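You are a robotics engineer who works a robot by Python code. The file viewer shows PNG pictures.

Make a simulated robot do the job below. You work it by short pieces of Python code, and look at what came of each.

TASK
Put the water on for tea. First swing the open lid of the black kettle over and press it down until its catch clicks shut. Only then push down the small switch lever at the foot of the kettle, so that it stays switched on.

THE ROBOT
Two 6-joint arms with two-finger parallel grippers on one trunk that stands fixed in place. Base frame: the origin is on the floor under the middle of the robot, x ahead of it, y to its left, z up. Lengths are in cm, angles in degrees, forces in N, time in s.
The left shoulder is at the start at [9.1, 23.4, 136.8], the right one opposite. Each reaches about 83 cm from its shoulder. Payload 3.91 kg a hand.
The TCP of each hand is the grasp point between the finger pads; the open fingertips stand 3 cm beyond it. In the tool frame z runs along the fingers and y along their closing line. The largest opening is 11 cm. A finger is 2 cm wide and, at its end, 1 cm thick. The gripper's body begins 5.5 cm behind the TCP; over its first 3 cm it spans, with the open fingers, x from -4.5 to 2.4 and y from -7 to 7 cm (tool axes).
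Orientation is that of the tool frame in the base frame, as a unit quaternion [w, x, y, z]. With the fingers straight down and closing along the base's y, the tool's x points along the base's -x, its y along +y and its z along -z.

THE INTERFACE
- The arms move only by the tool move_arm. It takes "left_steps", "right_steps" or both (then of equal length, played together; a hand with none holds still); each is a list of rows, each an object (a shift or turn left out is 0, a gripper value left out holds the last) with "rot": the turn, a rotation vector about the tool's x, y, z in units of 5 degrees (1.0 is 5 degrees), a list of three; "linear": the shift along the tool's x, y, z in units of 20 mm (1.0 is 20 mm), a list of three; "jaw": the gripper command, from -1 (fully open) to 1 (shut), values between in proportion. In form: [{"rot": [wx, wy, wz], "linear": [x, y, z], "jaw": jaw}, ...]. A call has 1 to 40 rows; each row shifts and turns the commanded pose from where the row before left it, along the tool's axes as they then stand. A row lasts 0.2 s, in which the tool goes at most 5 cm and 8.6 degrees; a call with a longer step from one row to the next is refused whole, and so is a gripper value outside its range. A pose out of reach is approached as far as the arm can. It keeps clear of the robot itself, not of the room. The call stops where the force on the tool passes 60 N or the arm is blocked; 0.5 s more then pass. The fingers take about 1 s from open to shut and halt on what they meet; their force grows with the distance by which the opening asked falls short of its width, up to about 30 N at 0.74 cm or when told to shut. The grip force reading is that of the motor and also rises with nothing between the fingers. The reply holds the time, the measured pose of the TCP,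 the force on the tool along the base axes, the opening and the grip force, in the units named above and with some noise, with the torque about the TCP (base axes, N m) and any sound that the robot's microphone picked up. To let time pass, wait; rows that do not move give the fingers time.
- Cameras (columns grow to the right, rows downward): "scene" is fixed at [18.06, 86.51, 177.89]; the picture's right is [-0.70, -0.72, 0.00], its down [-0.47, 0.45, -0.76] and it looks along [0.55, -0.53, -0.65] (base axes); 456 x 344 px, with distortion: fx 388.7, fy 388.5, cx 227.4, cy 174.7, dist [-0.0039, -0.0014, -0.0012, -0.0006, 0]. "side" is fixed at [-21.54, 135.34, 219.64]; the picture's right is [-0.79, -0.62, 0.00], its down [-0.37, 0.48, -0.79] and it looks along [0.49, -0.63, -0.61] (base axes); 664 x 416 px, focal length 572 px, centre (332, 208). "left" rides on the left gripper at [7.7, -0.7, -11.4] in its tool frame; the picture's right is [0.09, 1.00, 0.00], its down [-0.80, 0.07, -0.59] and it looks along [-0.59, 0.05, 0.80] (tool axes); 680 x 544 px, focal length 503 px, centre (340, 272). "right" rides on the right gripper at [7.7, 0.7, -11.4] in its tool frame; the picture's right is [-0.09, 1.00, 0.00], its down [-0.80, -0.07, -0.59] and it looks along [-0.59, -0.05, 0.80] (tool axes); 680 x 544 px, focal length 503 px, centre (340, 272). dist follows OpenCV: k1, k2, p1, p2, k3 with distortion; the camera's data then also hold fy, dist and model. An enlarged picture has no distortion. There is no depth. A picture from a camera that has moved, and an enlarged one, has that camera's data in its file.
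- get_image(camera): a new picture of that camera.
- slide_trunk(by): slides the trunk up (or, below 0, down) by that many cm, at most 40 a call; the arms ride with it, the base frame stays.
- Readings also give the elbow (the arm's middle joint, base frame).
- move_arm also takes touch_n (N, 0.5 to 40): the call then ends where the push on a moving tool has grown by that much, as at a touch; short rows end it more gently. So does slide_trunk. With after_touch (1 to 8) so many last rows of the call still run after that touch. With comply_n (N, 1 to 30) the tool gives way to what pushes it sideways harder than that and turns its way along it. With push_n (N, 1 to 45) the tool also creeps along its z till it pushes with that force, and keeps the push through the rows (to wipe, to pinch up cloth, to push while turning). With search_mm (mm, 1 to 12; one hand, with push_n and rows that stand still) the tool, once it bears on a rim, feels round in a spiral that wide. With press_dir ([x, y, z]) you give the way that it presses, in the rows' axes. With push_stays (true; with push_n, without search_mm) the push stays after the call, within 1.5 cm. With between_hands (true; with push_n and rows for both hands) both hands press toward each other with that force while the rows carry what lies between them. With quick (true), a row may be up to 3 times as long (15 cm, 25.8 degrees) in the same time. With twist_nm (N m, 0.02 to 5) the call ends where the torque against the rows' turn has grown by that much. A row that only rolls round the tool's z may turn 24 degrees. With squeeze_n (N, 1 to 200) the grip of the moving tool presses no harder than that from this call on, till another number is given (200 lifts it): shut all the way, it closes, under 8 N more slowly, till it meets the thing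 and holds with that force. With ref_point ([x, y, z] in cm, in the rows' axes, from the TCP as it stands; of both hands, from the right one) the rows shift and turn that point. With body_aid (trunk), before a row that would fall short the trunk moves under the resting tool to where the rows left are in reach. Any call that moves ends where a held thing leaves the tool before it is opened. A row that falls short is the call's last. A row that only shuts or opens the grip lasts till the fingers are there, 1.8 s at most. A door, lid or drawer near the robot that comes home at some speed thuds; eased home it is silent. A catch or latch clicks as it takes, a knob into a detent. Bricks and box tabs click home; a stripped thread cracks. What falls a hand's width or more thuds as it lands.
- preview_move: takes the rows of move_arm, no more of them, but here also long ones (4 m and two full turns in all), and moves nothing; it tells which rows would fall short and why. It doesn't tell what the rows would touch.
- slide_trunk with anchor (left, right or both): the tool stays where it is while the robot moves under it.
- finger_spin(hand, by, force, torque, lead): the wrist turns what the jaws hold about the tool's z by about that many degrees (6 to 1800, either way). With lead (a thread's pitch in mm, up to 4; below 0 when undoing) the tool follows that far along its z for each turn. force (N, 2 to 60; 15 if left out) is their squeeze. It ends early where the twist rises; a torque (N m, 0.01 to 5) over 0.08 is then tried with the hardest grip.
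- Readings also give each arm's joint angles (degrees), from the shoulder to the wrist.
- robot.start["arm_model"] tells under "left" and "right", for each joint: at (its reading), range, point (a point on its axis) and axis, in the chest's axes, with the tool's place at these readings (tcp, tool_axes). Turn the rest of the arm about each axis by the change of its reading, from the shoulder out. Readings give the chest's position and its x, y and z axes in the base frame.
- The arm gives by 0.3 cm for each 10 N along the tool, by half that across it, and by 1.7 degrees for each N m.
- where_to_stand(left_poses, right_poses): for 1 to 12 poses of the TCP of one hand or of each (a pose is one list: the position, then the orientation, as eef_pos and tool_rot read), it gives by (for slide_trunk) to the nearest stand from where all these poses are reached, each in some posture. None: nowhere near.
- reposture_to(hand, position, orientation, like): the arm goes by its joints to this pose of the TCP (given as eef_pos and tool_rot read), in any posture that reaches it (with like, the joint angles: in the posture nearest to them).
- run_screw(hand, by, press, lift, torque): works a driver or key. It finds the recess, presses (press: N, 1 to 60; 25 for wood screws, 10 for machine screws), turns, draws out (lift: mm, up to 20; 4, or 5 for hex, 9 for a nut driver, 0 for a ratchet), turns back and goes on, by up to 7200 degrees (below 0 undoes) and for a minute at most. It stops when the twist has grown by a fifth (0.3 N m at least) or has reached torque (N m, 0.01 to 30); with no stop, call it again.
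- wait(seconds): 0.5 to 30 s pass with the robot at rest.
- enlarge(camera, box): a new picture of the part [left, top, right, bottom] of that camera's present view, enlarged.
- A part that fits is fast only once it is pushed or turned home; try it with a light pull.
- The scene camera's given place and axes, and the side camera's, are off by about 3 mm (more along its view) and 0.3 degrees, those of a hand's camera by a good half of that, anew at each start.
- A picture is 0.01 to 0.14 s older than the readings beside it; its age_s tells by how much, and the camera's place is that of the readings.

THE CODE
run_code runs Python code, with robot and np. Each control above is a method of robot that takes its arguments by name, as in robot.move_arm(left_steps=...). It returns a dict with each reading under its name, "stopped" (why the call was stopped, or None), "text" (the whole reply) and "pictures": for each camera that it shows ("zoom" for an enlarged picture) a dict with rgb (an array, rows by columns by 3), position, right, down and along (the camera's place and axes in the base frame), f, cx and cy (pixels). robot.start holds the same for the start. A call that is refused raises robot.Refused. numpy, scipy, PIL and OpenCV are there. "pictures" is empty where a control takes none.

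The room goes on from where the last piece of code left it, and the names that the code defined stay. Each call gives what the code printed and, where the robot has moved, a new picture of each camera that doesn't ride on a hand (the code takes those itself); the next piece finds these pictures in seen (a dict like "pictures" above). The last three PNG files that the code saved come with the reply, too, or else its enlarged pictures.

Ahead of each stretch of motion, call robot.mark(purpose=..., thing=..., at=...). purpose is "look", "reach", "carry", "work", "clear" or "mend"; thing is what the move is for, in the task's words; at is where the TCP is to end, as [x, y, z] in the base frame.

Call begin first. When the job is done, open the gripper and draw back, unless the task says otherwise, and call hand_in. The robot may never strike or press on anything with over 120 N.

Request:
begin()

```text
The code runs in /workdir/runs/start0.
time_s: 0.0
left_eef_pos: [24.92, 35.58, 144.07]
left_tool_rot: [-0.001, 0.001, 1.0, 0.001]
left_force: [0.2, -0.8, 0.0]
left_moment: [0.04, -0.02, -0.02]
left_finger_gap: 10.99
left_finger_force: 0.0
left_joint angles: [40.9, 126.1, 0.0, 126.7, -37.2, 102.1, -140.4]
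left_elbow: [1.97, 52.28, 155.9]
right_eef_pos: [60.76, 8.06, 144.21]
right_tool_rot: [-0.001, 0.0, 1.0, -0.001]
right_force: [0.6, -0.8, -0.7]
right_moment: [0.0, 0.01, -0.02]
right_finger_gap: 11.03
right_finger_force: 0.1
right_joint angles: [118.9, -7.2, 0.0, 5.8, 26.4, -115.2, 32.6]
right_elbow: [37.23, -6.13, 152.75]
trunk travel left (down, up): [-85.9, 8.1]
chest position: [0.44, 0.36, 136.44]
chest axes: [[1.0, 0.0004, -0.0034], [-0.0004, 1.0, -0.0025], [0.0034, 0.0025, 1.0]]
at 0 s; pictures: scene, side
```

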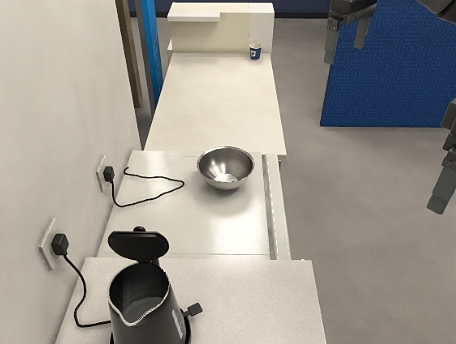

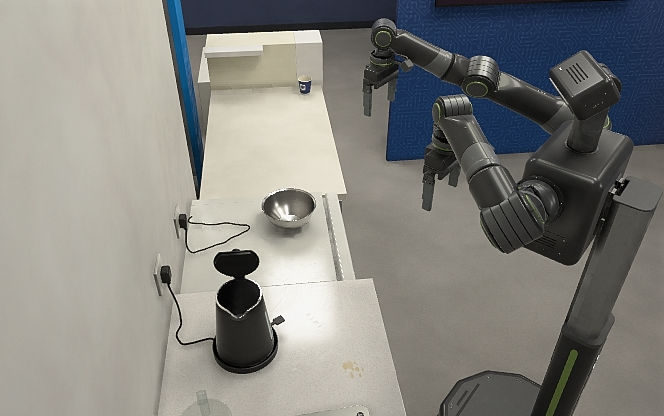

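```python
from PIL import Image
print(robot.start.keys())
for k,v in robot.start['pictures'].items():
    print(k,{a:b for a,b in v.items() if a!='rgb'})
print(robot.start['arm_model'])
z1=robot.enlarge(camera='scene',box=[90,215,220,344])
z2=robot.enlarge(camera='side',box=[185,240,315,385])
for n,z in (('z1',z1),('z2',z2)):
    p=z['pictures']['zoom']; print({a:b for a,b in p.items() if a!='rgb'},p['rgb'].shape)
    Image.fromarray(p['rgb']).save(n+'.png')
l0=robot.get_image(camera='left')['pictures']['left']
Image.fromarray(l0['rgb']).save('l0.png')
```

```text
dict_keys(['stopped', 'text', 'time_s', 'left_eef_pos', 'left_tool_rot', 'left_force', 'left_moment', 'left_finger_gap', 'left_finger_force', 'left_joint angles', 'left_elbow', 'right_eef_pos', 'right_tool_rot', 'right_force', 'right_moment', 'right_finger_gap', 'right_finger_force', 'right_joint angles', 'right_elbow', 'trunk travel left (down, up)', 'chest position', 'chest axes', 'pictures', 'arm_model'])
scene {'position': array([ 18.06,  86.51, 177.89]), 'right': array([-0.6963, -0.7177,  0.    ]), 'down': array([-0.466 ,  0.4521, -0.7606]), 'along': array([ 0.5459, -0.5296, -0.6492]), 'f': 388.7, 'cx': 227.4, 'cy': 174.7, 'fy': 388.5, 'dist': array([-0.0039, -0.0014, -0.0012, -0.0006,  0.    ]), 'model': 'radial', 'age_s': 0.049}
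right {'position': array([ 53.  ,   8.86, 155.65]), 'right': array([ 0.0875,  0.9962, -0.002 ]), 'down': array([ 0.8021, -0.0693,  0.5932]), 'along': array([ 0.5909, -0.0535, -0.8051]), 'f': 502.7, 'cx': 340.0, 'cy': 272.0, 'age_s': 0.028}
left {'position': array([ 17.23,  34.9 , 155.52]), 'right': array([-0.0849,  0.9963,  0.0017]), 'down': array([0.802 , 0.0675, 0.5934]), 'along': array([ 0.5912,  0.0518, -0.8049]), 'f': 502.7, 'cx': 340.0, 'cy': 272.0, 'age_s': 0.034}
side {'position': array([-21.54, 135.34, 219.64]), 'right': array([-0.7885, -0.6151,  0.    ]), 'down': array([-0.3747,  0.4803, -0.793 ]), 'along': array([ 0.4878, -0.6253, -0.6092]), 'f': 571.5, 'cx': 332.0, 'cy': 208.0, 'age_s': 0.019}
{'left': {'at': [40.87, 126.11, 0.0, 126.65, -37.21, 102.15, -140.38], 'range': [[-66.0, 170.0], [-23.0, 147.0], [0.0, 0.0], [2.0, 144.0], [-164.0, 164.0], [-115.0, 115.0], [-172.0, 172.0]], 'point': [[7.54, 16.16, 0.08], [8.67, 23.05, 0.51], [6.11, 31.76, 5.8], [1.62, 51.74, 19.39], [9.1, 47.07, 22.91], [23.91, 34.72, 27.05], [23.93, 34.76, 21.55]], 'axis': [[0.0008, -0.9683, -0.2498], [0.7541, -0.1635, 0.6361], [0.0, 0.0, 0.0], [0.6095, 0.5349, -0.5851], [-0.751, 0.626, -0.2101], [0.639, 0.7691, 0.0077], [-0.0047, -0.0062, 1.0]], 'slides': [False, False, False, False, False, False, False], 'tcp': [24.0, 34.84, 8.05], 'tool_axes': [[-1.0, 0.0017, -0.0046], [0.0017, 1.0, 0.0062], [0.0047, 0.0062, -1.0]]}, 'right': {'at': [118.88, -7.22, 0.0, 5.79, 26.42, -115.24, 32.55], 'range': [[-66.0, 170.0], [-23.0, 147.0], [0.0, 0.0], [2.0, 144.0], [-164.0, 164.0], [-115.0, 115.0], [-172.0, 172.0]], 'point': [[7.54, -16.84, 0.0], [9.05, -23.21, 2.48], [17.59, -18.32, 6.14], [36.54, -6.47, 16.37], [44.73, -2.3, 18.76], [59.72, 7.27, 27.28], [59.75, 7.29, 21.78]], 'axis': [[-0.0008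, -0.9695, 0.245], [0.4859, -0.2145, -0.8473], [0.0, 0.0, 0.0], [0.3201, -0.8584, 0.4009], [0.7601, 0.4853, 0.4321], [0.5383, -0.8428, -0.0004], [0.0051, 0.0037, -1.0]], 'slides': [False, False, False, False, False, False, False], 'tcp': [59.82, 7.34, 8.29], 'tool_axes': [[-1.0, -0.0002, -0.0051], [-0.0003, 1.0, 0.0037], [0.0051, 0.0037, -1.0]]}}
{'position': array([ 18.06,  86.51, 177.89]), 'right': array([-0.6963, -0.7177,  0.    ]), 'down': array([-0.466 ,  0.4521, -0.7606]), 'along': array([ 0.5459, -0.5296, -0.6492]), 'f': 1040.9, 'cx': 422.1, 'cy': -108.2, 'age_s': 0.049} (347, 456, 3)
{'position': array([-21.54, 135.34, 219.64]), 'right': array([-0.7885, -0.6151,  0.    ]), 'down': array([-0.3747,  0.4803, -0.793 ]), 'along': array([ 0.4878, -0.6253, -0.6092]), 'f': 1639.5, 'cx': 567.3, 'cy': -91.8, 'age_s': 0.019} (416, 664, 3)
at 0 s; pictures: z1.png, z2.png, l0.png
```

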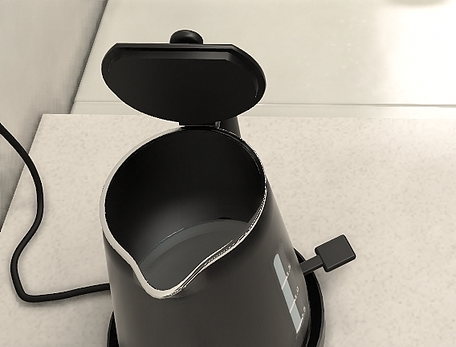

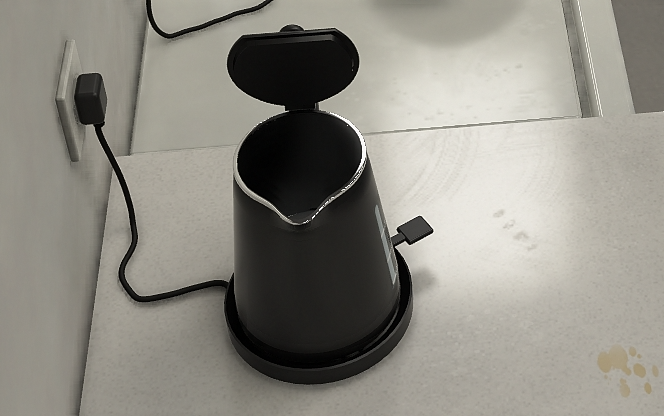

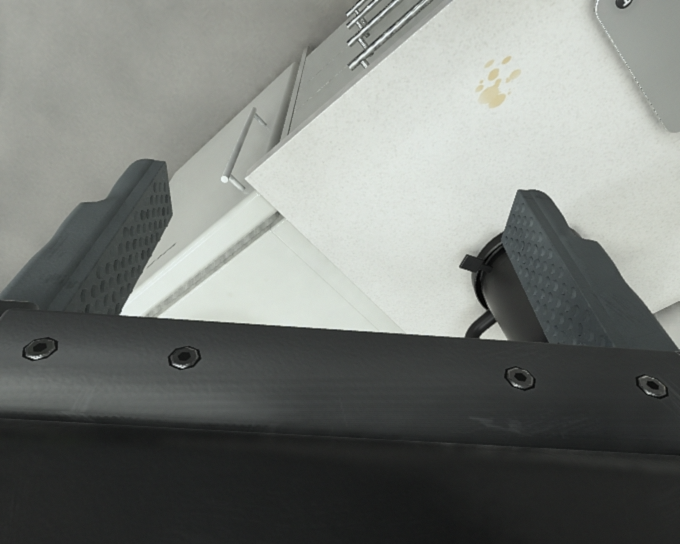

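```python
r0=robot.get_image(camera='right')['pictures']['right']
Image.fromarray(r0['rgb']).save('r0.png')
def zoom(cam,box,name,scale=2):
    p=robot.enlarge(camera=cam,box=box)['pictures']['zoom']
    im=Image.fromarray(p['rgb'])
    if scale!=1:
        im=im.resize((im.width*scale,im.height*scale),Image.LANCZOS)
    q=dict(p); q['rgb']=np.array(im); q['f']=p['f']*scale; q['cx']=p['cx']*scale; q['cy']=p['cy']*scale
    im.save(name+'.png')
    print(name,im.size,q['f'],q['cx'],q['cy'])
    return q
A=zoom('scene',[100,222,190,290],'A')
B=zoom('side',[195,243,305,323],'B')
```

```text
A (912, 694) 3936.6 1290.8 -478.2
B (1328, 832) 5943.4 1516.8 -364.0
at 0 s; pictures: r0.png, A.png, B.png
```

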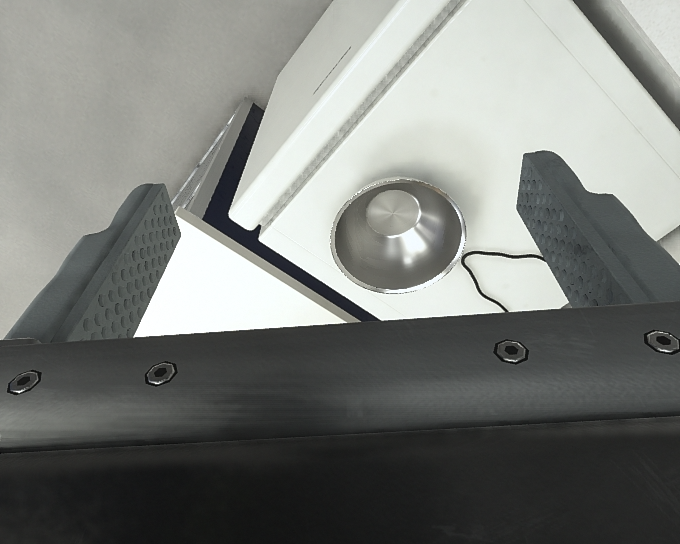

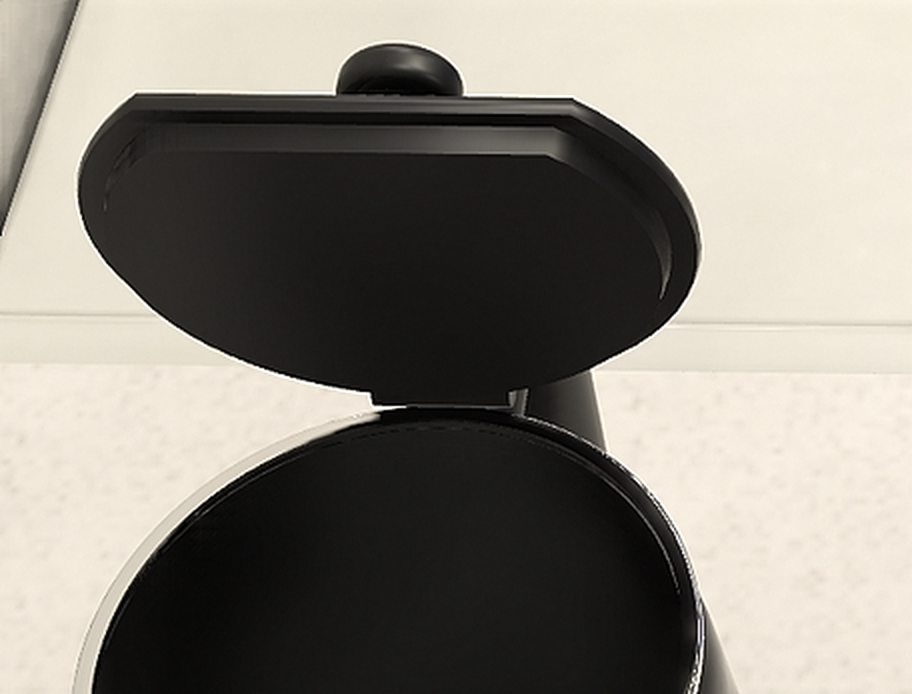

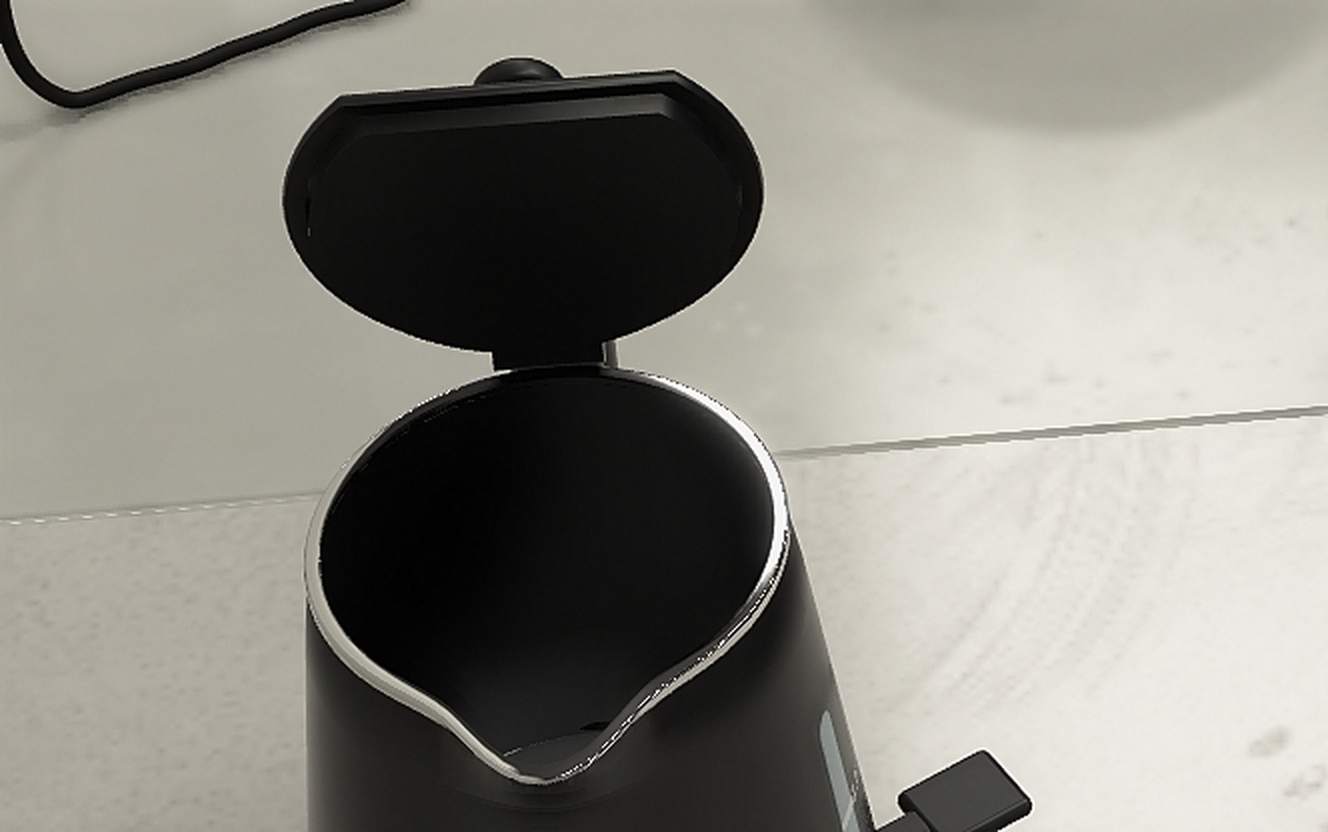

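```python
def ray(c,u,v):
    d=np.array(c['along'])+(u-c['cx'])/c['f']*np.array(c['right'])+(v-c['cy'])/c.get('fy',c['f'])*np.array(c['down'])
    return np.array(c['position'],float),d/np.linalg.norm(d)
def tri(*obs):
    M=np.zeros((3,3));b=np.zeros(3);rs=[ray(*o) for o in obs]
    for o,d in rs:
        P=np.eye(3)-np.outer(d,d);M+=P;b+=P@o
    x=np.linalg.solve(M,b)
    return x,[round(float(np.linalg.norm(np.cross(x-o,d))),2) for o,d in rs],round(float(np.degrees(np.arccos(rs[0][1]@rs[-1][1]))),1)
def proj(c,p):
    d=np.array(p)-c['position']; z=d@c['along']
    return np.array([c['cx']+c['f']*(d@c['right'])/z,c['cy']+c.get('fy',c['f'])*(d@c['down'])/z])
def onz(c,u,v,z):
    o,d=ray(c,u,v); return o+d*(z-o[2])/d[2]
Z1=z1['pictures']['zoom'];Z2=z2['pictures']['zoom']
np.set_printoptions(precision=2,suppress=True)
print('lid L',tri((A,135,94),(B,340,95)))
print('lid R',tri((A,574,98),(B,677,70)))
print('inner R',tri((A,549,156),(B,663,114)))
print('hinge L',tri((A,372,404),(B,495,369)))
print('hinge R',tri((A,510,404),(B,603,362)))
print('knob',tri((A,400,44),(B,518,58)))
print('spout',tri((Z1,162,297),(B,540,784)))
print('lever c1',tri((Z1,343,234),(B,986,750)))
print('lever c2',tri((Z1,355,257),(B,1032,802)))
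print('lever c',tri((Z1,335,251),(Z2,415,229),(l0,470,262)))
print('counter corner',tri((robot.start['pictures']['scene'],311,261),(robot.start['pictures']['side'],373,279),(l0,245,178)))
C=zoom('left',[440,215,560,345],'C')
D=zoom('scene',[160,285,220,335],'D')
E=zoom('side',[245,300,305,345],'E')
```

```text
lid L (array([ 66.81,  68.4 , 123.48]), [0.1, 0.1], 13.2)
lid R (array([ 61.17,  62.68, 123.4 ]), [0.16, 0.16], 11.1)
inner R (array([ 60.89,  63.53, 122.72]), [0.16, 0.16], 11.5)
hinge L (array([ 65.75,  65.84, 112.93]), [0.14, 0.14], 12.7)
hinge R (array([ 64.13,  63.69, 112.49]), [0.15, 0.15], 12.1)
knob (array([ 65.96,  63.52, 121.72]), [0.11, 0.11], 11.4)
spout (array([ 55.65,  74.31, 111.78]), [0.07, 0.07], 16.6)
lever c1 (array([59.04, 56.28, 94.81]), [0.2, 0.2], 11.6)
lever c2 (array([56.5 , 57.13, 95.18]), [0.15, 0.15], 12.1)
lever c (array([58.39, 57.85, 94.7 ]), [0.13, 0.18, 0.06], 35.5)
counter corner (array([49.05, 24.36, 90.86]), [0.16, 0.54, 0.41], 26.4)
C (1360, 1088) 4207.4 -659.0 477.0
D (912, 694) 5364.2 972.4 -1525.2
E (1328, 832) 10566.0 1717.8 -1701.0
at 0 s; pictures: C.png, D.png, E.png
```

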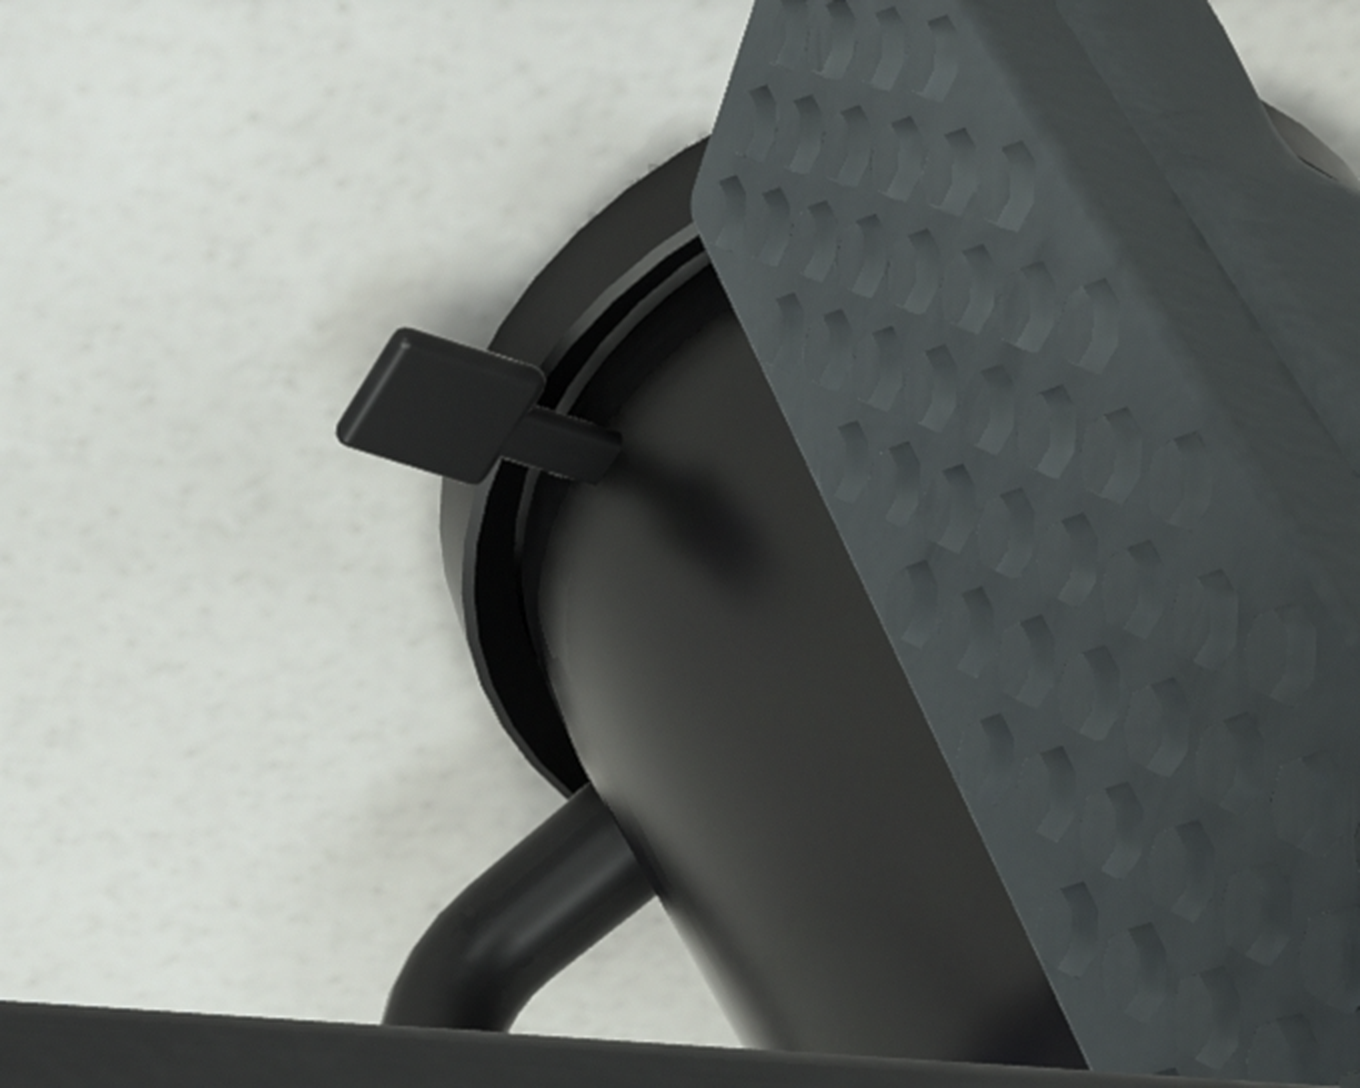

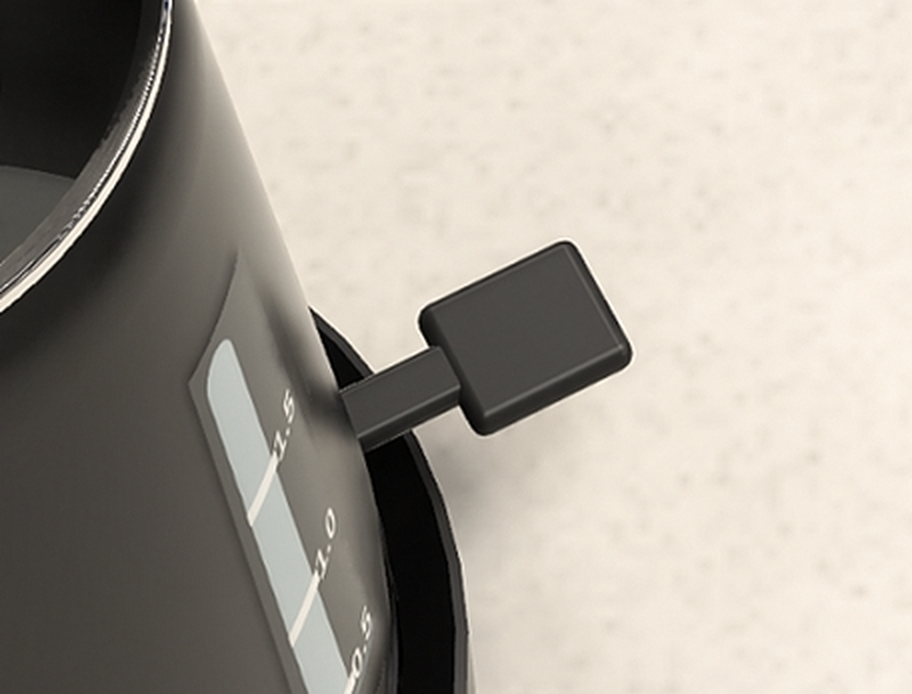

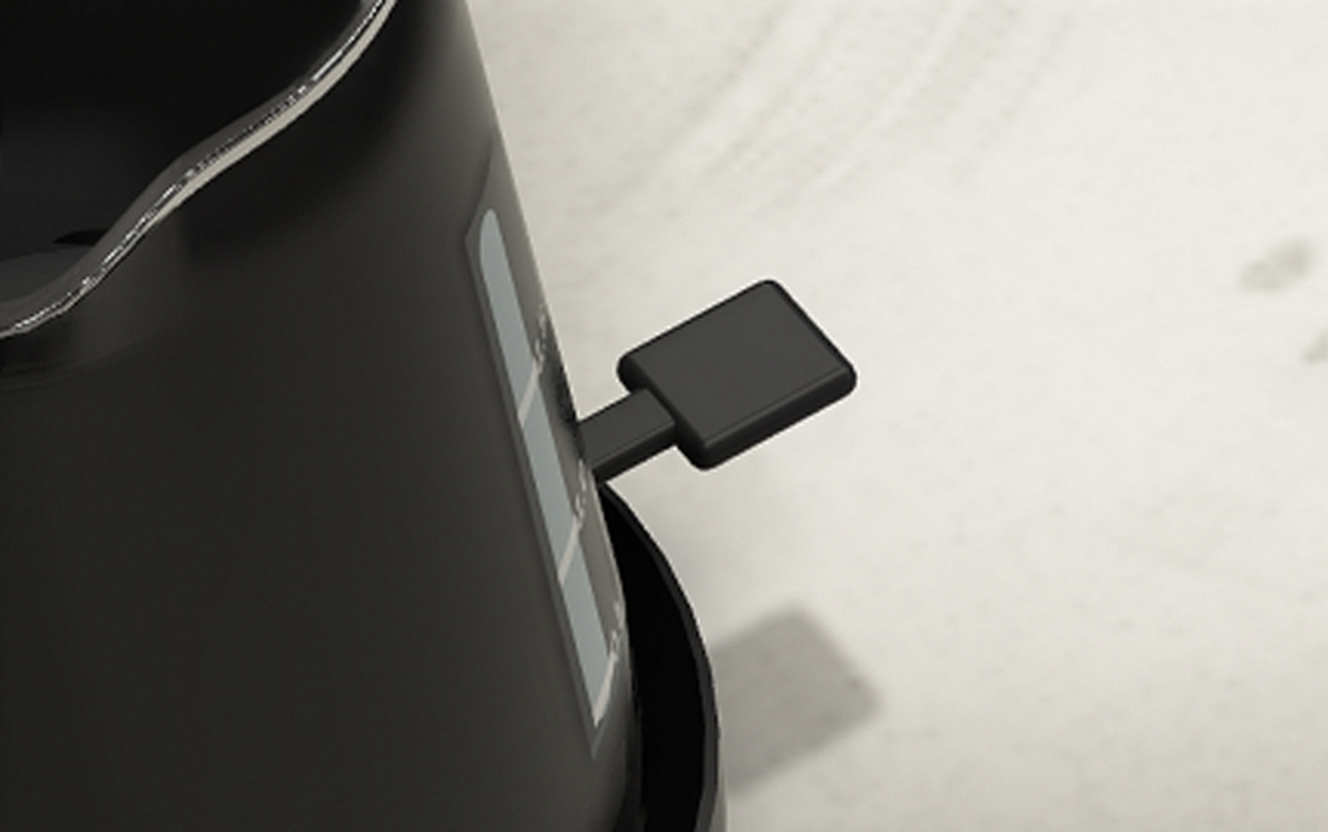

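```python
for n,c,d,e in [('o-x',(406,342),(622,349),(846,368)),('o+x',(346,436),(566,247),(769,285)),('i-x',(538,377),(485,416),(702,447)),('i+x',(477,478),(427,313),(626,360))]:
    print(n,tri((D,*d),(E,*e),(C,*c)),tri((D,*d),(E,*e))[0],tri((D,*d),(C,*c))[0])
# rim fit
from scipy.optimize import least_squares
rimB=[(306,570),(320,495),(370,435),(440,390),(650,372),(720,402),(775,460),(790,520),(775,585),(330,640)]
rimA=[(75,690),(100,605),(150,540),(230,470),(330,422),(560,425),(640,480),(690,560),(704,640)]
for z in (111,112,113,114):
  out=[]
  for c,pts in ((A,rimA),(B,rimB)):
    P=np.array([onz(c,u,v,z)[:2] for u,v in pts])
    s=least_squares(lambda q:np.linalg.norm(P-q[:2],axis=1)-q[2],[60,69,6])
    out.append((s.x,round(np.abs(s.fun).max(),2)))
  print(z,out)
S0=robot.start['pictures']['scene'];S1=robot.start['pictures']['side']
for z in (90,):
  print('wall',onz(S0,85,258,z),onz(S0,57,343,z),onz(S1,174,295,z),onz(S1,157,415,z))
  print('front',onz(S0,311,261,z),onz(S0,325,343,z),onz(S1,373,279,z),onz(S1,405,415,z),onz(l0,245,178,z))
F=zoom('side',[200,240,300,380],'F')
```

```text
o-x (array([56.86, 57.03, 95.08]), [0.08, 0.24, 0.25], 35.8) [56.78 57.02 94.97] [57.   57.06 95.07]
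o+x (array([58.97, 56.46, 95.04]), [0.06, 0.25, 0.24], 35.3) [58.96 56.4  94.81] [59.1  56.48 95.05]
i-x (array([57.52, 59.53, 95.04]), [0.04, 0.19, 0.17], 36.0) [57.58 59.42 94.75] [57.6  59.54 95.08]
i+x (array([59.65, 58.98, 95.08]), [0.06, 0.24, 0.24], 35.6) [59.61 58.95 94.91] [59.78 59.01 95.1 ]
111 [(array([61.95, 68.43,  6.06]), np.float64(0.06)), (array([61.88, 67.91,  6.06]), np.float64(0.07))]
112 [(array([61.3 , 68.7 ,  5.97]), np.float64(0.06)), (array([61.11, 68.53,  6.  ]), np.float64(0.07))]
113 [(array([60.64, 68.97,  5.88]), np.float64(0.05)), (array([60.35, 69.15,  5.95]), np.float64(0.07))]
114 [(array([59.98, 69.24,  5.79]), np.float64(0.05)), (array([59.58, 69.78,  5.89]), np.float64(0.07))]
wall [93.92 68.14 90.  ] [76.37 84.79 90.  ] [93.68 67.47 90.  ] [64.3  97.31 90.  ]
front [49.5  23.82 90.  ] [33.25 40.35 90.  ] [48.93 23.64 90.  ] [14.81 58.71 90.  ] [49.93 24.24 90.  ]
F (1328, 832) 3396.2 1151.4 -190.2
at 0 s; pictures: F.png
```

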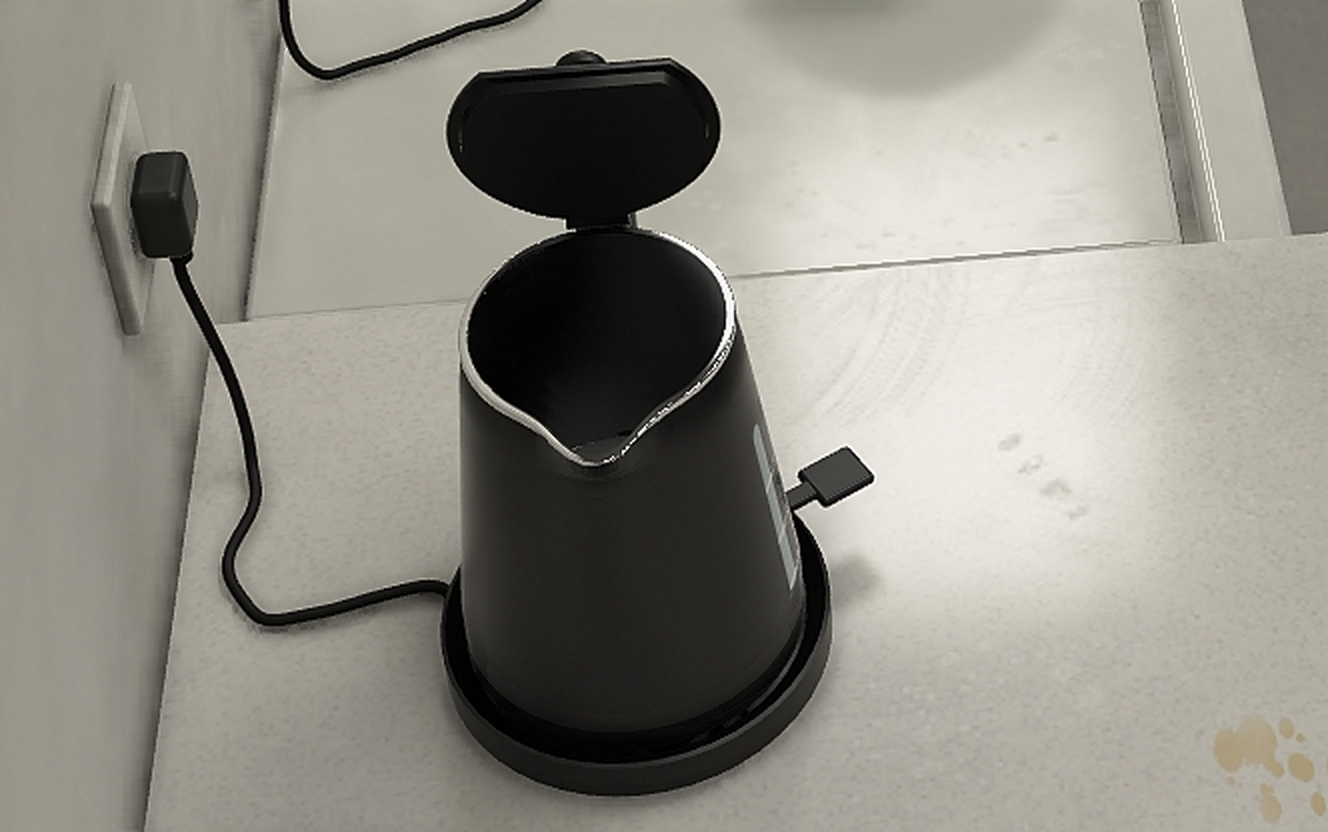

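```python
from scipy.spatial.transform import Rotation as Rot, Slerp
def q2R(q): return Rot.from_quat([q[1],q[2],q[3],q[0]])
def R2q(R):
    q=R.as_quat(); return [q[3],q[0],q[1],q[2]]
h=np.array([1,1,0])/2**.5; s=np.array([-1,1,0])/2**.5; up=np.array([0,0,1.])
K=np.array([61.1,68.8,0])
def hsz(a,b,z): return K+a*h+b*s+z*up
def tohsz(p): p=np.array(p)-K; return np.array([p@h,p@s,p[2]])
def ori(th):
    t=np.radians(th); z=np.sin(t)*h-np.cos(t)*up; y=s; x=np.cross(y,z)
    return Rot.from_matrix(np.c_[x,y,z])
def rows_from(p0,R0,poses,jaws=None):
    rows=[];p=np.array(p0,float);R=R0
    for i,(p1,R1) in enumerate(poses):
        r={'linear':(R.inv().apply(np.array(p1)-p)/2).tolist(),'rot':(np.degrees((R.inv()*R1).as_rotvec())/5).tolist()}
        if jaws is not None and jaws[i] is not None: r['jaw']=float(jaws[i])
        rows.append(r);p=np.array(p1,float);R=R1
    return rows
def line(p0,R0,p1,R1,n,ease=True):
    sl=Slerp([0,1],Rot.concatenate([R0,R1]));out=[]
    for i in range(1,n+1):
        t=i/n
        if ease: t=0.5*t+0.5*(3*t*t-2*t**3)
        out.append((np.array(p0)*(1-t)+np.array(p1)*t,sl(min(t,1))))
    return out
def cur(r): return np.array(r['left_eef_pos'],float),q2R(r['left_tool_rot'])
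Rw=ori(30)
p0,R0=cur(robot.start)
W1=hsz(-21,-6.5,132)
print(W1,tohsz(p0))
poses=[(W1,Rw),(hsz(-4.5,-9,123.5),Rw),(hsz(-4.5,0,123),Rw),(hsz(-4.5,2.5,116),Rw),(hsz(-13,-5,118),Rw),(hsz(-11,-5.6,96),Rw)]
print(robot.preview_move(left_steps=rows_from(p0,R0,poses))['text'])
rows=rows_from(p0,R0,line(p0,R0,W1,Rw,12))
print(robot.preview_move(left_steps=rows)['text'])
```

```text
[ 50.85  49.35 132.  ] [-49.07   2.09 144.07]
left hand would fall short: row 1, 2, 3, 4, 5, 6 (row 1: joint 2 at its end (1 is at the shoulder); short by 1.3 cm and 2.0 degrees; another posture of the arm reaches the last pose; with body_aid the robot looks for a place from which the rows are in reach)
left hand would fall short: row 12 (row 12: joint 2 at its end (1 is at the shoulder); short by 1.6 cm and 3.0 degrees; no clear posture reaches the last pose from here; it does with the tool turned by [-9.0, -9.0, -8.0] degrees about the base axes; with body_aid the robot looks for a place from which the rows are in reach)
at 0 s; pictures: scene, side
```

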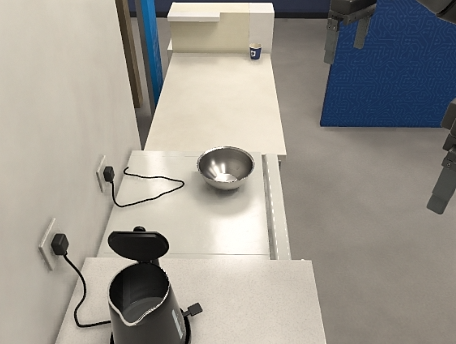

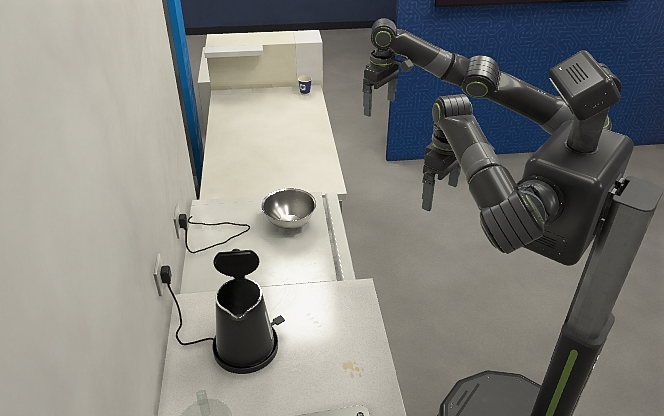

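```python
AM=robot.start['arm_model']['left']
cp=np.array(robot.start['chest position']);ca=np.array(robot.start['chest axes'])
at=np.array(AM['at']);rng=np.array(AM['range']);pts=np.array(AM['point']);axs=np.array(AM['axis'])
idx=[0,1,3,4,5,6]
def fk(q,dz=0,allp=False):
    R=np.eye(3);t=np.zeros(3);P=[]
    for i in range(7):
        P.append(R@pts[i]+t)
        if i==2: continue
        Ri=Rot.from_rotvec(axs[i]/np.linalg.norm(axs[i])*np.radians(q[i]-at[i])).as_matrix()
        t=t+R@(pts[i]-Ri@pts[i]);R=R@Ri
    p=R@np.array(AM['tcp'])+t;Rt=R@np.array(AM['tool_axes']).T
    c=cp+[0,0,dz]
    if allp: return np.array([c+ca.T@x for x in P+[p]])
    return c+ca.T@p,ca.T@Rt
def ik(p,R,q0,dz=0):
    Rm=R.as_matrix()
    def f(x):
        q=np.zeros(7);q[idx]=x;pp,RR=fk(q,dz)
        return np.r_[pp-p,20*Rot.from_matrix(RR@Rm.T).as_rotvec()]
    x0=np.clip(np.array(q0,float)[idx],rng[idx,0]+1e-3,rng[idx,1]-1e-3)
    so=least_squares(f,x0,bounds=(rng[idx,0],rng[idx,1]))
    q=np.zeros(7);q[idx]=so.x
    return q,np.linalg.norm(so.fun)
def allik(p,R,dz=0,n=30):
    rs=np.random.RandomState(0);out=[]
    for k in range(n):
        q,e=ik(p,R,rs.uniform(rng[:,0],rng[:,1]),dz)
        if e<0.05 and not any(np.abs(q-o).max()<1 for o in out): out.append(q)
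    return out
print(fk(at))
for p,R in poses:
    print(tohsz(p))
    for q in allik(p,R): print('   ',q,'elbow',fk(q,allp=True)[3])
q=at
for p,R in line(p0,R0,W1,Rw,12):
    q,e=ik(p,R,q);print(q,round(e,2),fk(q,allp=True)[3])
```

```text
(array([ 24.45,  35.23, 144.32]), array([[-1.,  0.,  0.],
       [ 0.,  1.,  0.],
       [-0.,  0., -1.]]))
[-21.   -6.5 132. ]
[ -4.5  -9.  123.5]
    [  50.61   50.16    0.     64.13 -156.24   96.02 -149.54] elbow [ 32.5   47.3  126.19]
    [ 50.57  50.17   0.    64.17  23.76 -96.02  30.47] elbow [ 32.49  47.31 126.17]
[ -4.5  -0.  123. ]
    [  39.84   62.09    0.     68.97 -142.48   92.31 -149.58] elbow [ 25.68  52.69 126.99]
    [ 39.8   62.1    0.    69.01  37.53 -92.3   30.44] elbow [ 25.66  52.7  126.99]
[ -4.5   2.5 116. ]
    [  30.41   61.87    0.     68.66 -140.2    82.99 -148.6 ] elbow [ 22.52  53.28 124.31]
    [ 30.36  61.87   0.    68.7   39.8  -82.98  31.42] elbow [ 22.5   53.28 124.3 ]
[-13.  -5. 118.]
    [  28.45   57.08    0.     91.75 -144.52   98.92 -133.67] elbow [ 22.79  51.85 121.56]
    [ 28.42  57.08   0.    91.78  35.48 -98.9   46.35] elbow [ 22.77  51.86 121.56]
[-11.   -5.6  96. ]
    [  21.33   39.2     0.     68.21 -161.27   69.7  -140.62] elbow [ 22.01  44.9  112.26]
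    [ 21.3   39.2    0.    68.23  18.72 -69.68  39.39] elbow [ 21.99  44.9  112.25]
[  38.92  123.24    0.    125.91  -41.82  101.71 -138.27] 0.0 [  3.48  53.01 154.79]
[  36.83  121.45    0.    125.38  -46.46  100.33 -135.94] 0.0 [  4.42  53.51 154.22]
[  33.43  120.5     0.    124.55  -51.68   97.64 -133.96] 0.0 [  5.21  53.73 154.01]
[  28.25  121.28    0.    123.33  -56.72   92.77 -132.56] 0.0 [  5.71  53.45 154.57]
[  21.38  123.9     0.    121.68  -60.88   85.56 -131.25] 0.0 [  6.18  52.56 156.02]
[  13.48  127.76    0.    119.58  -63.9    76.85 -129.37] 0.0 [  7.07  51.16 158.02]
[   5.3   132.16    0.    117.08  -65.9    67.77 -126.65] 0.0 [  8.61  49.43 160.07]
[  -2.58  136.6     0.    114.24  -67.14   59.25 -123.18] 0.0 [ 10.73  47.6  161.78]
[  -9.76  140.73    0.    111.21  -67.85   51.89 -119.26] 0.0 [ 13.17  45.83 162.96]
[ -15.96  144.34    0.    108.15  -68.21   45.99 -115.31] 0.0 [ 15.6   44.26 163.59]
[ -20.81  147.      0.    105.44  -68.58   41.68 -111.7 ] 0.07 [ 17.66  43.12 163.73]
[ -23.13  147.      0.    104.04  -70.64   39.01 -108.47] 0.65 [ 18.45  43.22 163.34]
at 0 s; pictures: none, as the robot has not moved
```

```python
for th in (30,35,40):
  for W in (hsz(-16,-8,127),hsz(-19,-7.5,128),hsz(-14,-8,127)):
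    q,e=ik(W,ori(th),[45,55,0,85,-150,105,-140]);print(th,tohsz(W),q,round(e,2))
Rw=ori(35);W1=hsz(-16,-8,127)
qW,e=ik(W1,Rw,[45,55,0,85,-150,105,-140])
for t in np.linspace(0,1,11):
    q=at*(1-t)+qW*t;p,R=fk(q);P=fk(q,allp=True);print(round(t,1),p,tohsz(p),'z',R[:,2],'elb',P[3],'wr',P[5])
print(robot.where_to_stand(left_poses=[list(p)+R2q(Rw) for p in [W1]+[x[0] for x in poses[1:]]])['text'])
```

```text
30 [-16.  -8. 127.] [  40.02   56.84    0.     96.92 -143.66  114.59 -131.93] 0.0
30 [-19.   -7.5 128. ] [  36.83   61.18    0.    104.53 -136.5   115.   -125.34] 0.73
30 [-14.  -8. 127.] [  41.73   56.17    0.     92.02 -145.57  112.32 -135.29] 0.0
35 [-16.  -8. 127.] [  37.77   56.92    0.    100.47 -146.88  111.97 -131.01] 0.0
35 [-19.   -7.5 128. ] [  35.99   59.84    0.    107.44 -142.05  115.   -125.64] 0.21
35 [-14.  -8. 127.] [  39.34   56.34    0.     95.72 -148.4   109.54 -134.09] 0.0
40 [-16.  -8. 127.] [  35.53   56.8     0.    103.72 -150.59  109.32 -130.22] 0.0
40 [-19.   -7.5 128. ] [  34.37   59.09    0.    110.43 -146.95  113.6  -125.63] 0.0
40 [-14.  -8. 127.] [  36.98   56.32    0.     99.09 -151.72  106.72 -132.99] 0.0
0.0 [ 24.45  35.23 144.32] [-49.65   2.18 144.32] z [ 0.  0. -1.] elb [  2.11  52.15 155.7 ] wr [ 24.43  35.16 163.32]
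0.1 [ 28.32  37.89 143.83] [-45.03   1.32 143.83] z [ 0.11  0.04 -0.99] elb [  4.77  54.18 153.1 ] wr [ 26.32  37.2  162.71]
0.2 [ 32.22  40.37 143.18] [-40.52   0.32 143.18] z [ 0.2   0.06 -0.98] elb [  7.48  55.77 150.26] wr [ 28.37  39.14 161.75]
0.3 [ 36.06  42.69 142.33] [-36.17  -0.76 142.33] z [ 0.29  0.09 -0.95] elb [ 10.2   56.89 147.22] wr [ 30.58  40.92 160.44]
0.4 [ 39.74  44.83 141.2 ] [-32.05  -1.84 141.2 ] z [ 0.36  0.12 -0.92] elb [ 12.89  57.53 144.01] wr [ 32.91  42.47 158.77]
0.5 [ 43.21  46.79 139.74] [-28.21  -2.91 139.74] z [ 0.41  0.16 -0.9 ] elb [ 15.52  57.67 140.69] wr [ 35.35  43.75 156.77]
0.6 [ 46.39  48.52 137.9 ] [-24.74  -3.94 137.9 ] z [ 0.45  0.2  -0.87] elb [ 18.04  57.31 137.31] wr [ 37.85  44.69 154.44]
0.7 [ 49.24  49.96 135.68] [-21.7   -4.94 135.68] z [ 0.47  0.25 -0.85] elb [ 20.42  56.46 133.91] wr [ 40.38  45.24 151.81]
0.8 [ 51.72  51.04 133.09] [-19.19  -5.93 133.09] z [ 0.46  0.3  -0.83] elb [ 22.62  55.14 130.54] wr [ 42.91  45.36 148.93]
0.9 [ 53.8   51.68 130.17] [-17.27  -6.94 130.17] z [ 0.44  0.35 -0.82] elb [ 24.62  53.35 127.26] wr [ 45.37  44.99 145.83]
1.0 [ 55.44  51.83 127.  ] [-16.  -8. 127.] z [ 0.41  0.41 -0.82] elb [ 26.38  51.13 124.12] wr [ 47.74  44.12 142.56]
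by: 0.0
at 0 s; pictures: scene, side
```

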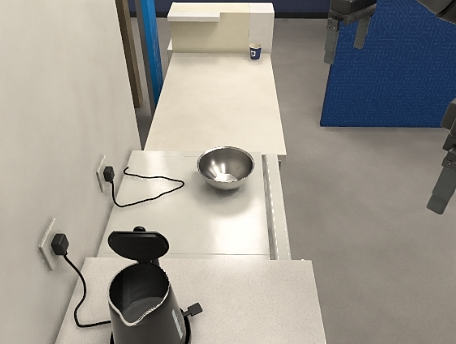

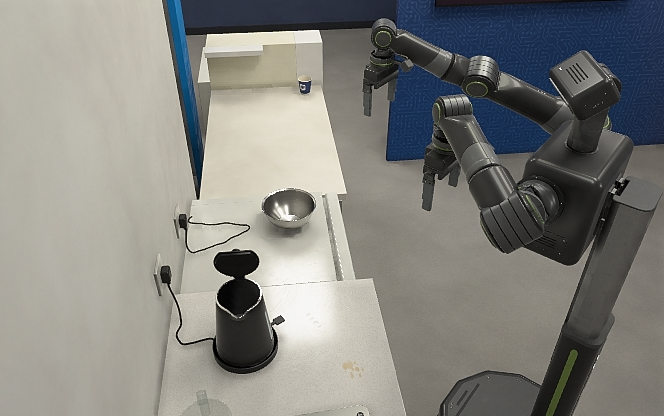

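```python
robot.mark(purpose='reach',thing='open lid of the black kettle',at=W1.tolist())
r=robot.reposture_to(hand='left',position=W1.tolist(),orientation=R2q(Rw),like=qW.tolist())
print(r['text'])
l1=robot.get_image(camera='left')['pictures']['left'];Image.fromarray(l1['rgb']).save('l1.png')
```

```text
time_s: 3.1
left_eef_pos: [55.65, 52.01, 126.91]
left_tool_rot: [0.277, -0.366, 0.881, 0.114]
left_force: [1.0, -0.2, 0.6]
left_moment: [-0.02, 0.01, -0.02]
left_finger_gap: 10.99
left_finger_force: 0.0
left_joint angles: [37.6, 57.9, 0.0, 101.5, -145.7, 112.4, -130.0]
left_elbow: [25.98, 51.13, 124.53]
right_eef_pos: [60.81, 8.12, 144.26]
right_tool_rot: [-0.001, 0.0, 1.0, -0.001]
right_force: [0.3, 0.5, 0.3]
right_moment: [0.0, -0.02, 0.0]
right_finger_gap: 11.03
right_finger_force: 0.0
right_joint angles: [118.6, -7.3, 0.0, 6.9, 26.4, -116.0, 32.9]
right_elbow: [36.81, -5.96, 152.4]
trunk travel left (down, up): [-85.9, 8.1]
chest position: [0.63, 0.33, 136.33]
chest axes: [[1.0, 0.0, -0.0046], [0.0, 1.0, -0.0028], [0.0046, 0.0028, 1.0]]
at 3 s; pictures: scene, side, l1.png
```

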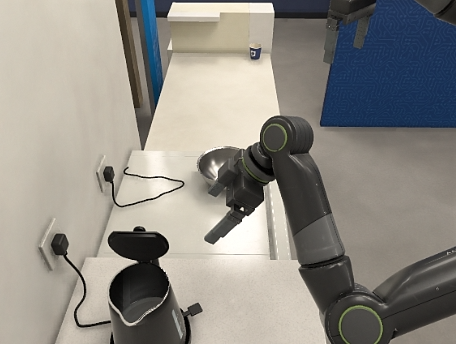

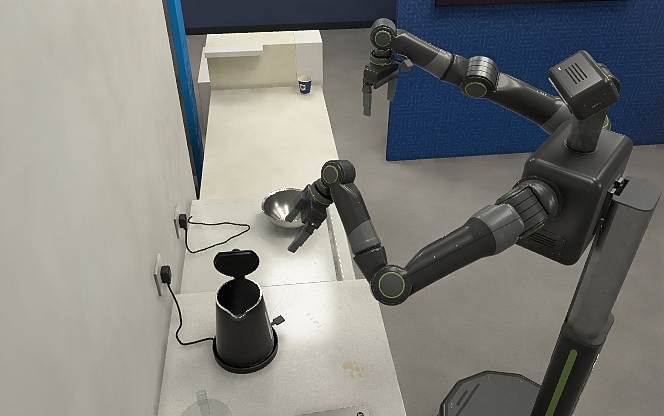

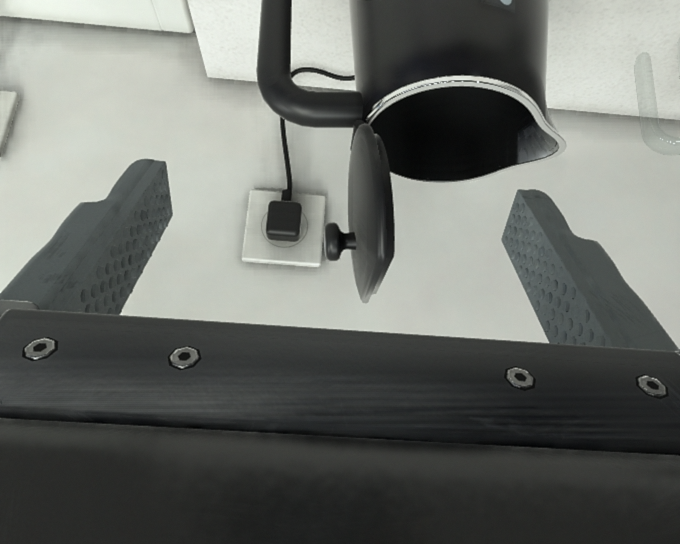

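```python
G=zoom('left',[280,90,460,320],'G')
g=(255*(G['rgb']/255.)**0.6).astype(np.uint8);Image.fromarray(g).save('G.png')
print(tohsz(G['position']))
print('spout',tri((Z1,162,297),(B,540,784),(l1,566,146)))
H=zoom('scene',[100,150,290,290],'H')
```

```text
G (1360, 1088) 2378.0 538.0 861.0
[-28.72  -8.6  131.99]
spout (array([ 55.49,  74.37, 111.94]), [0.12, 0.03, 0.09], 65.0)
H (912, 694) 1864.2 611.2 128.8
at 3 s; pictures: G.png, H.png
```

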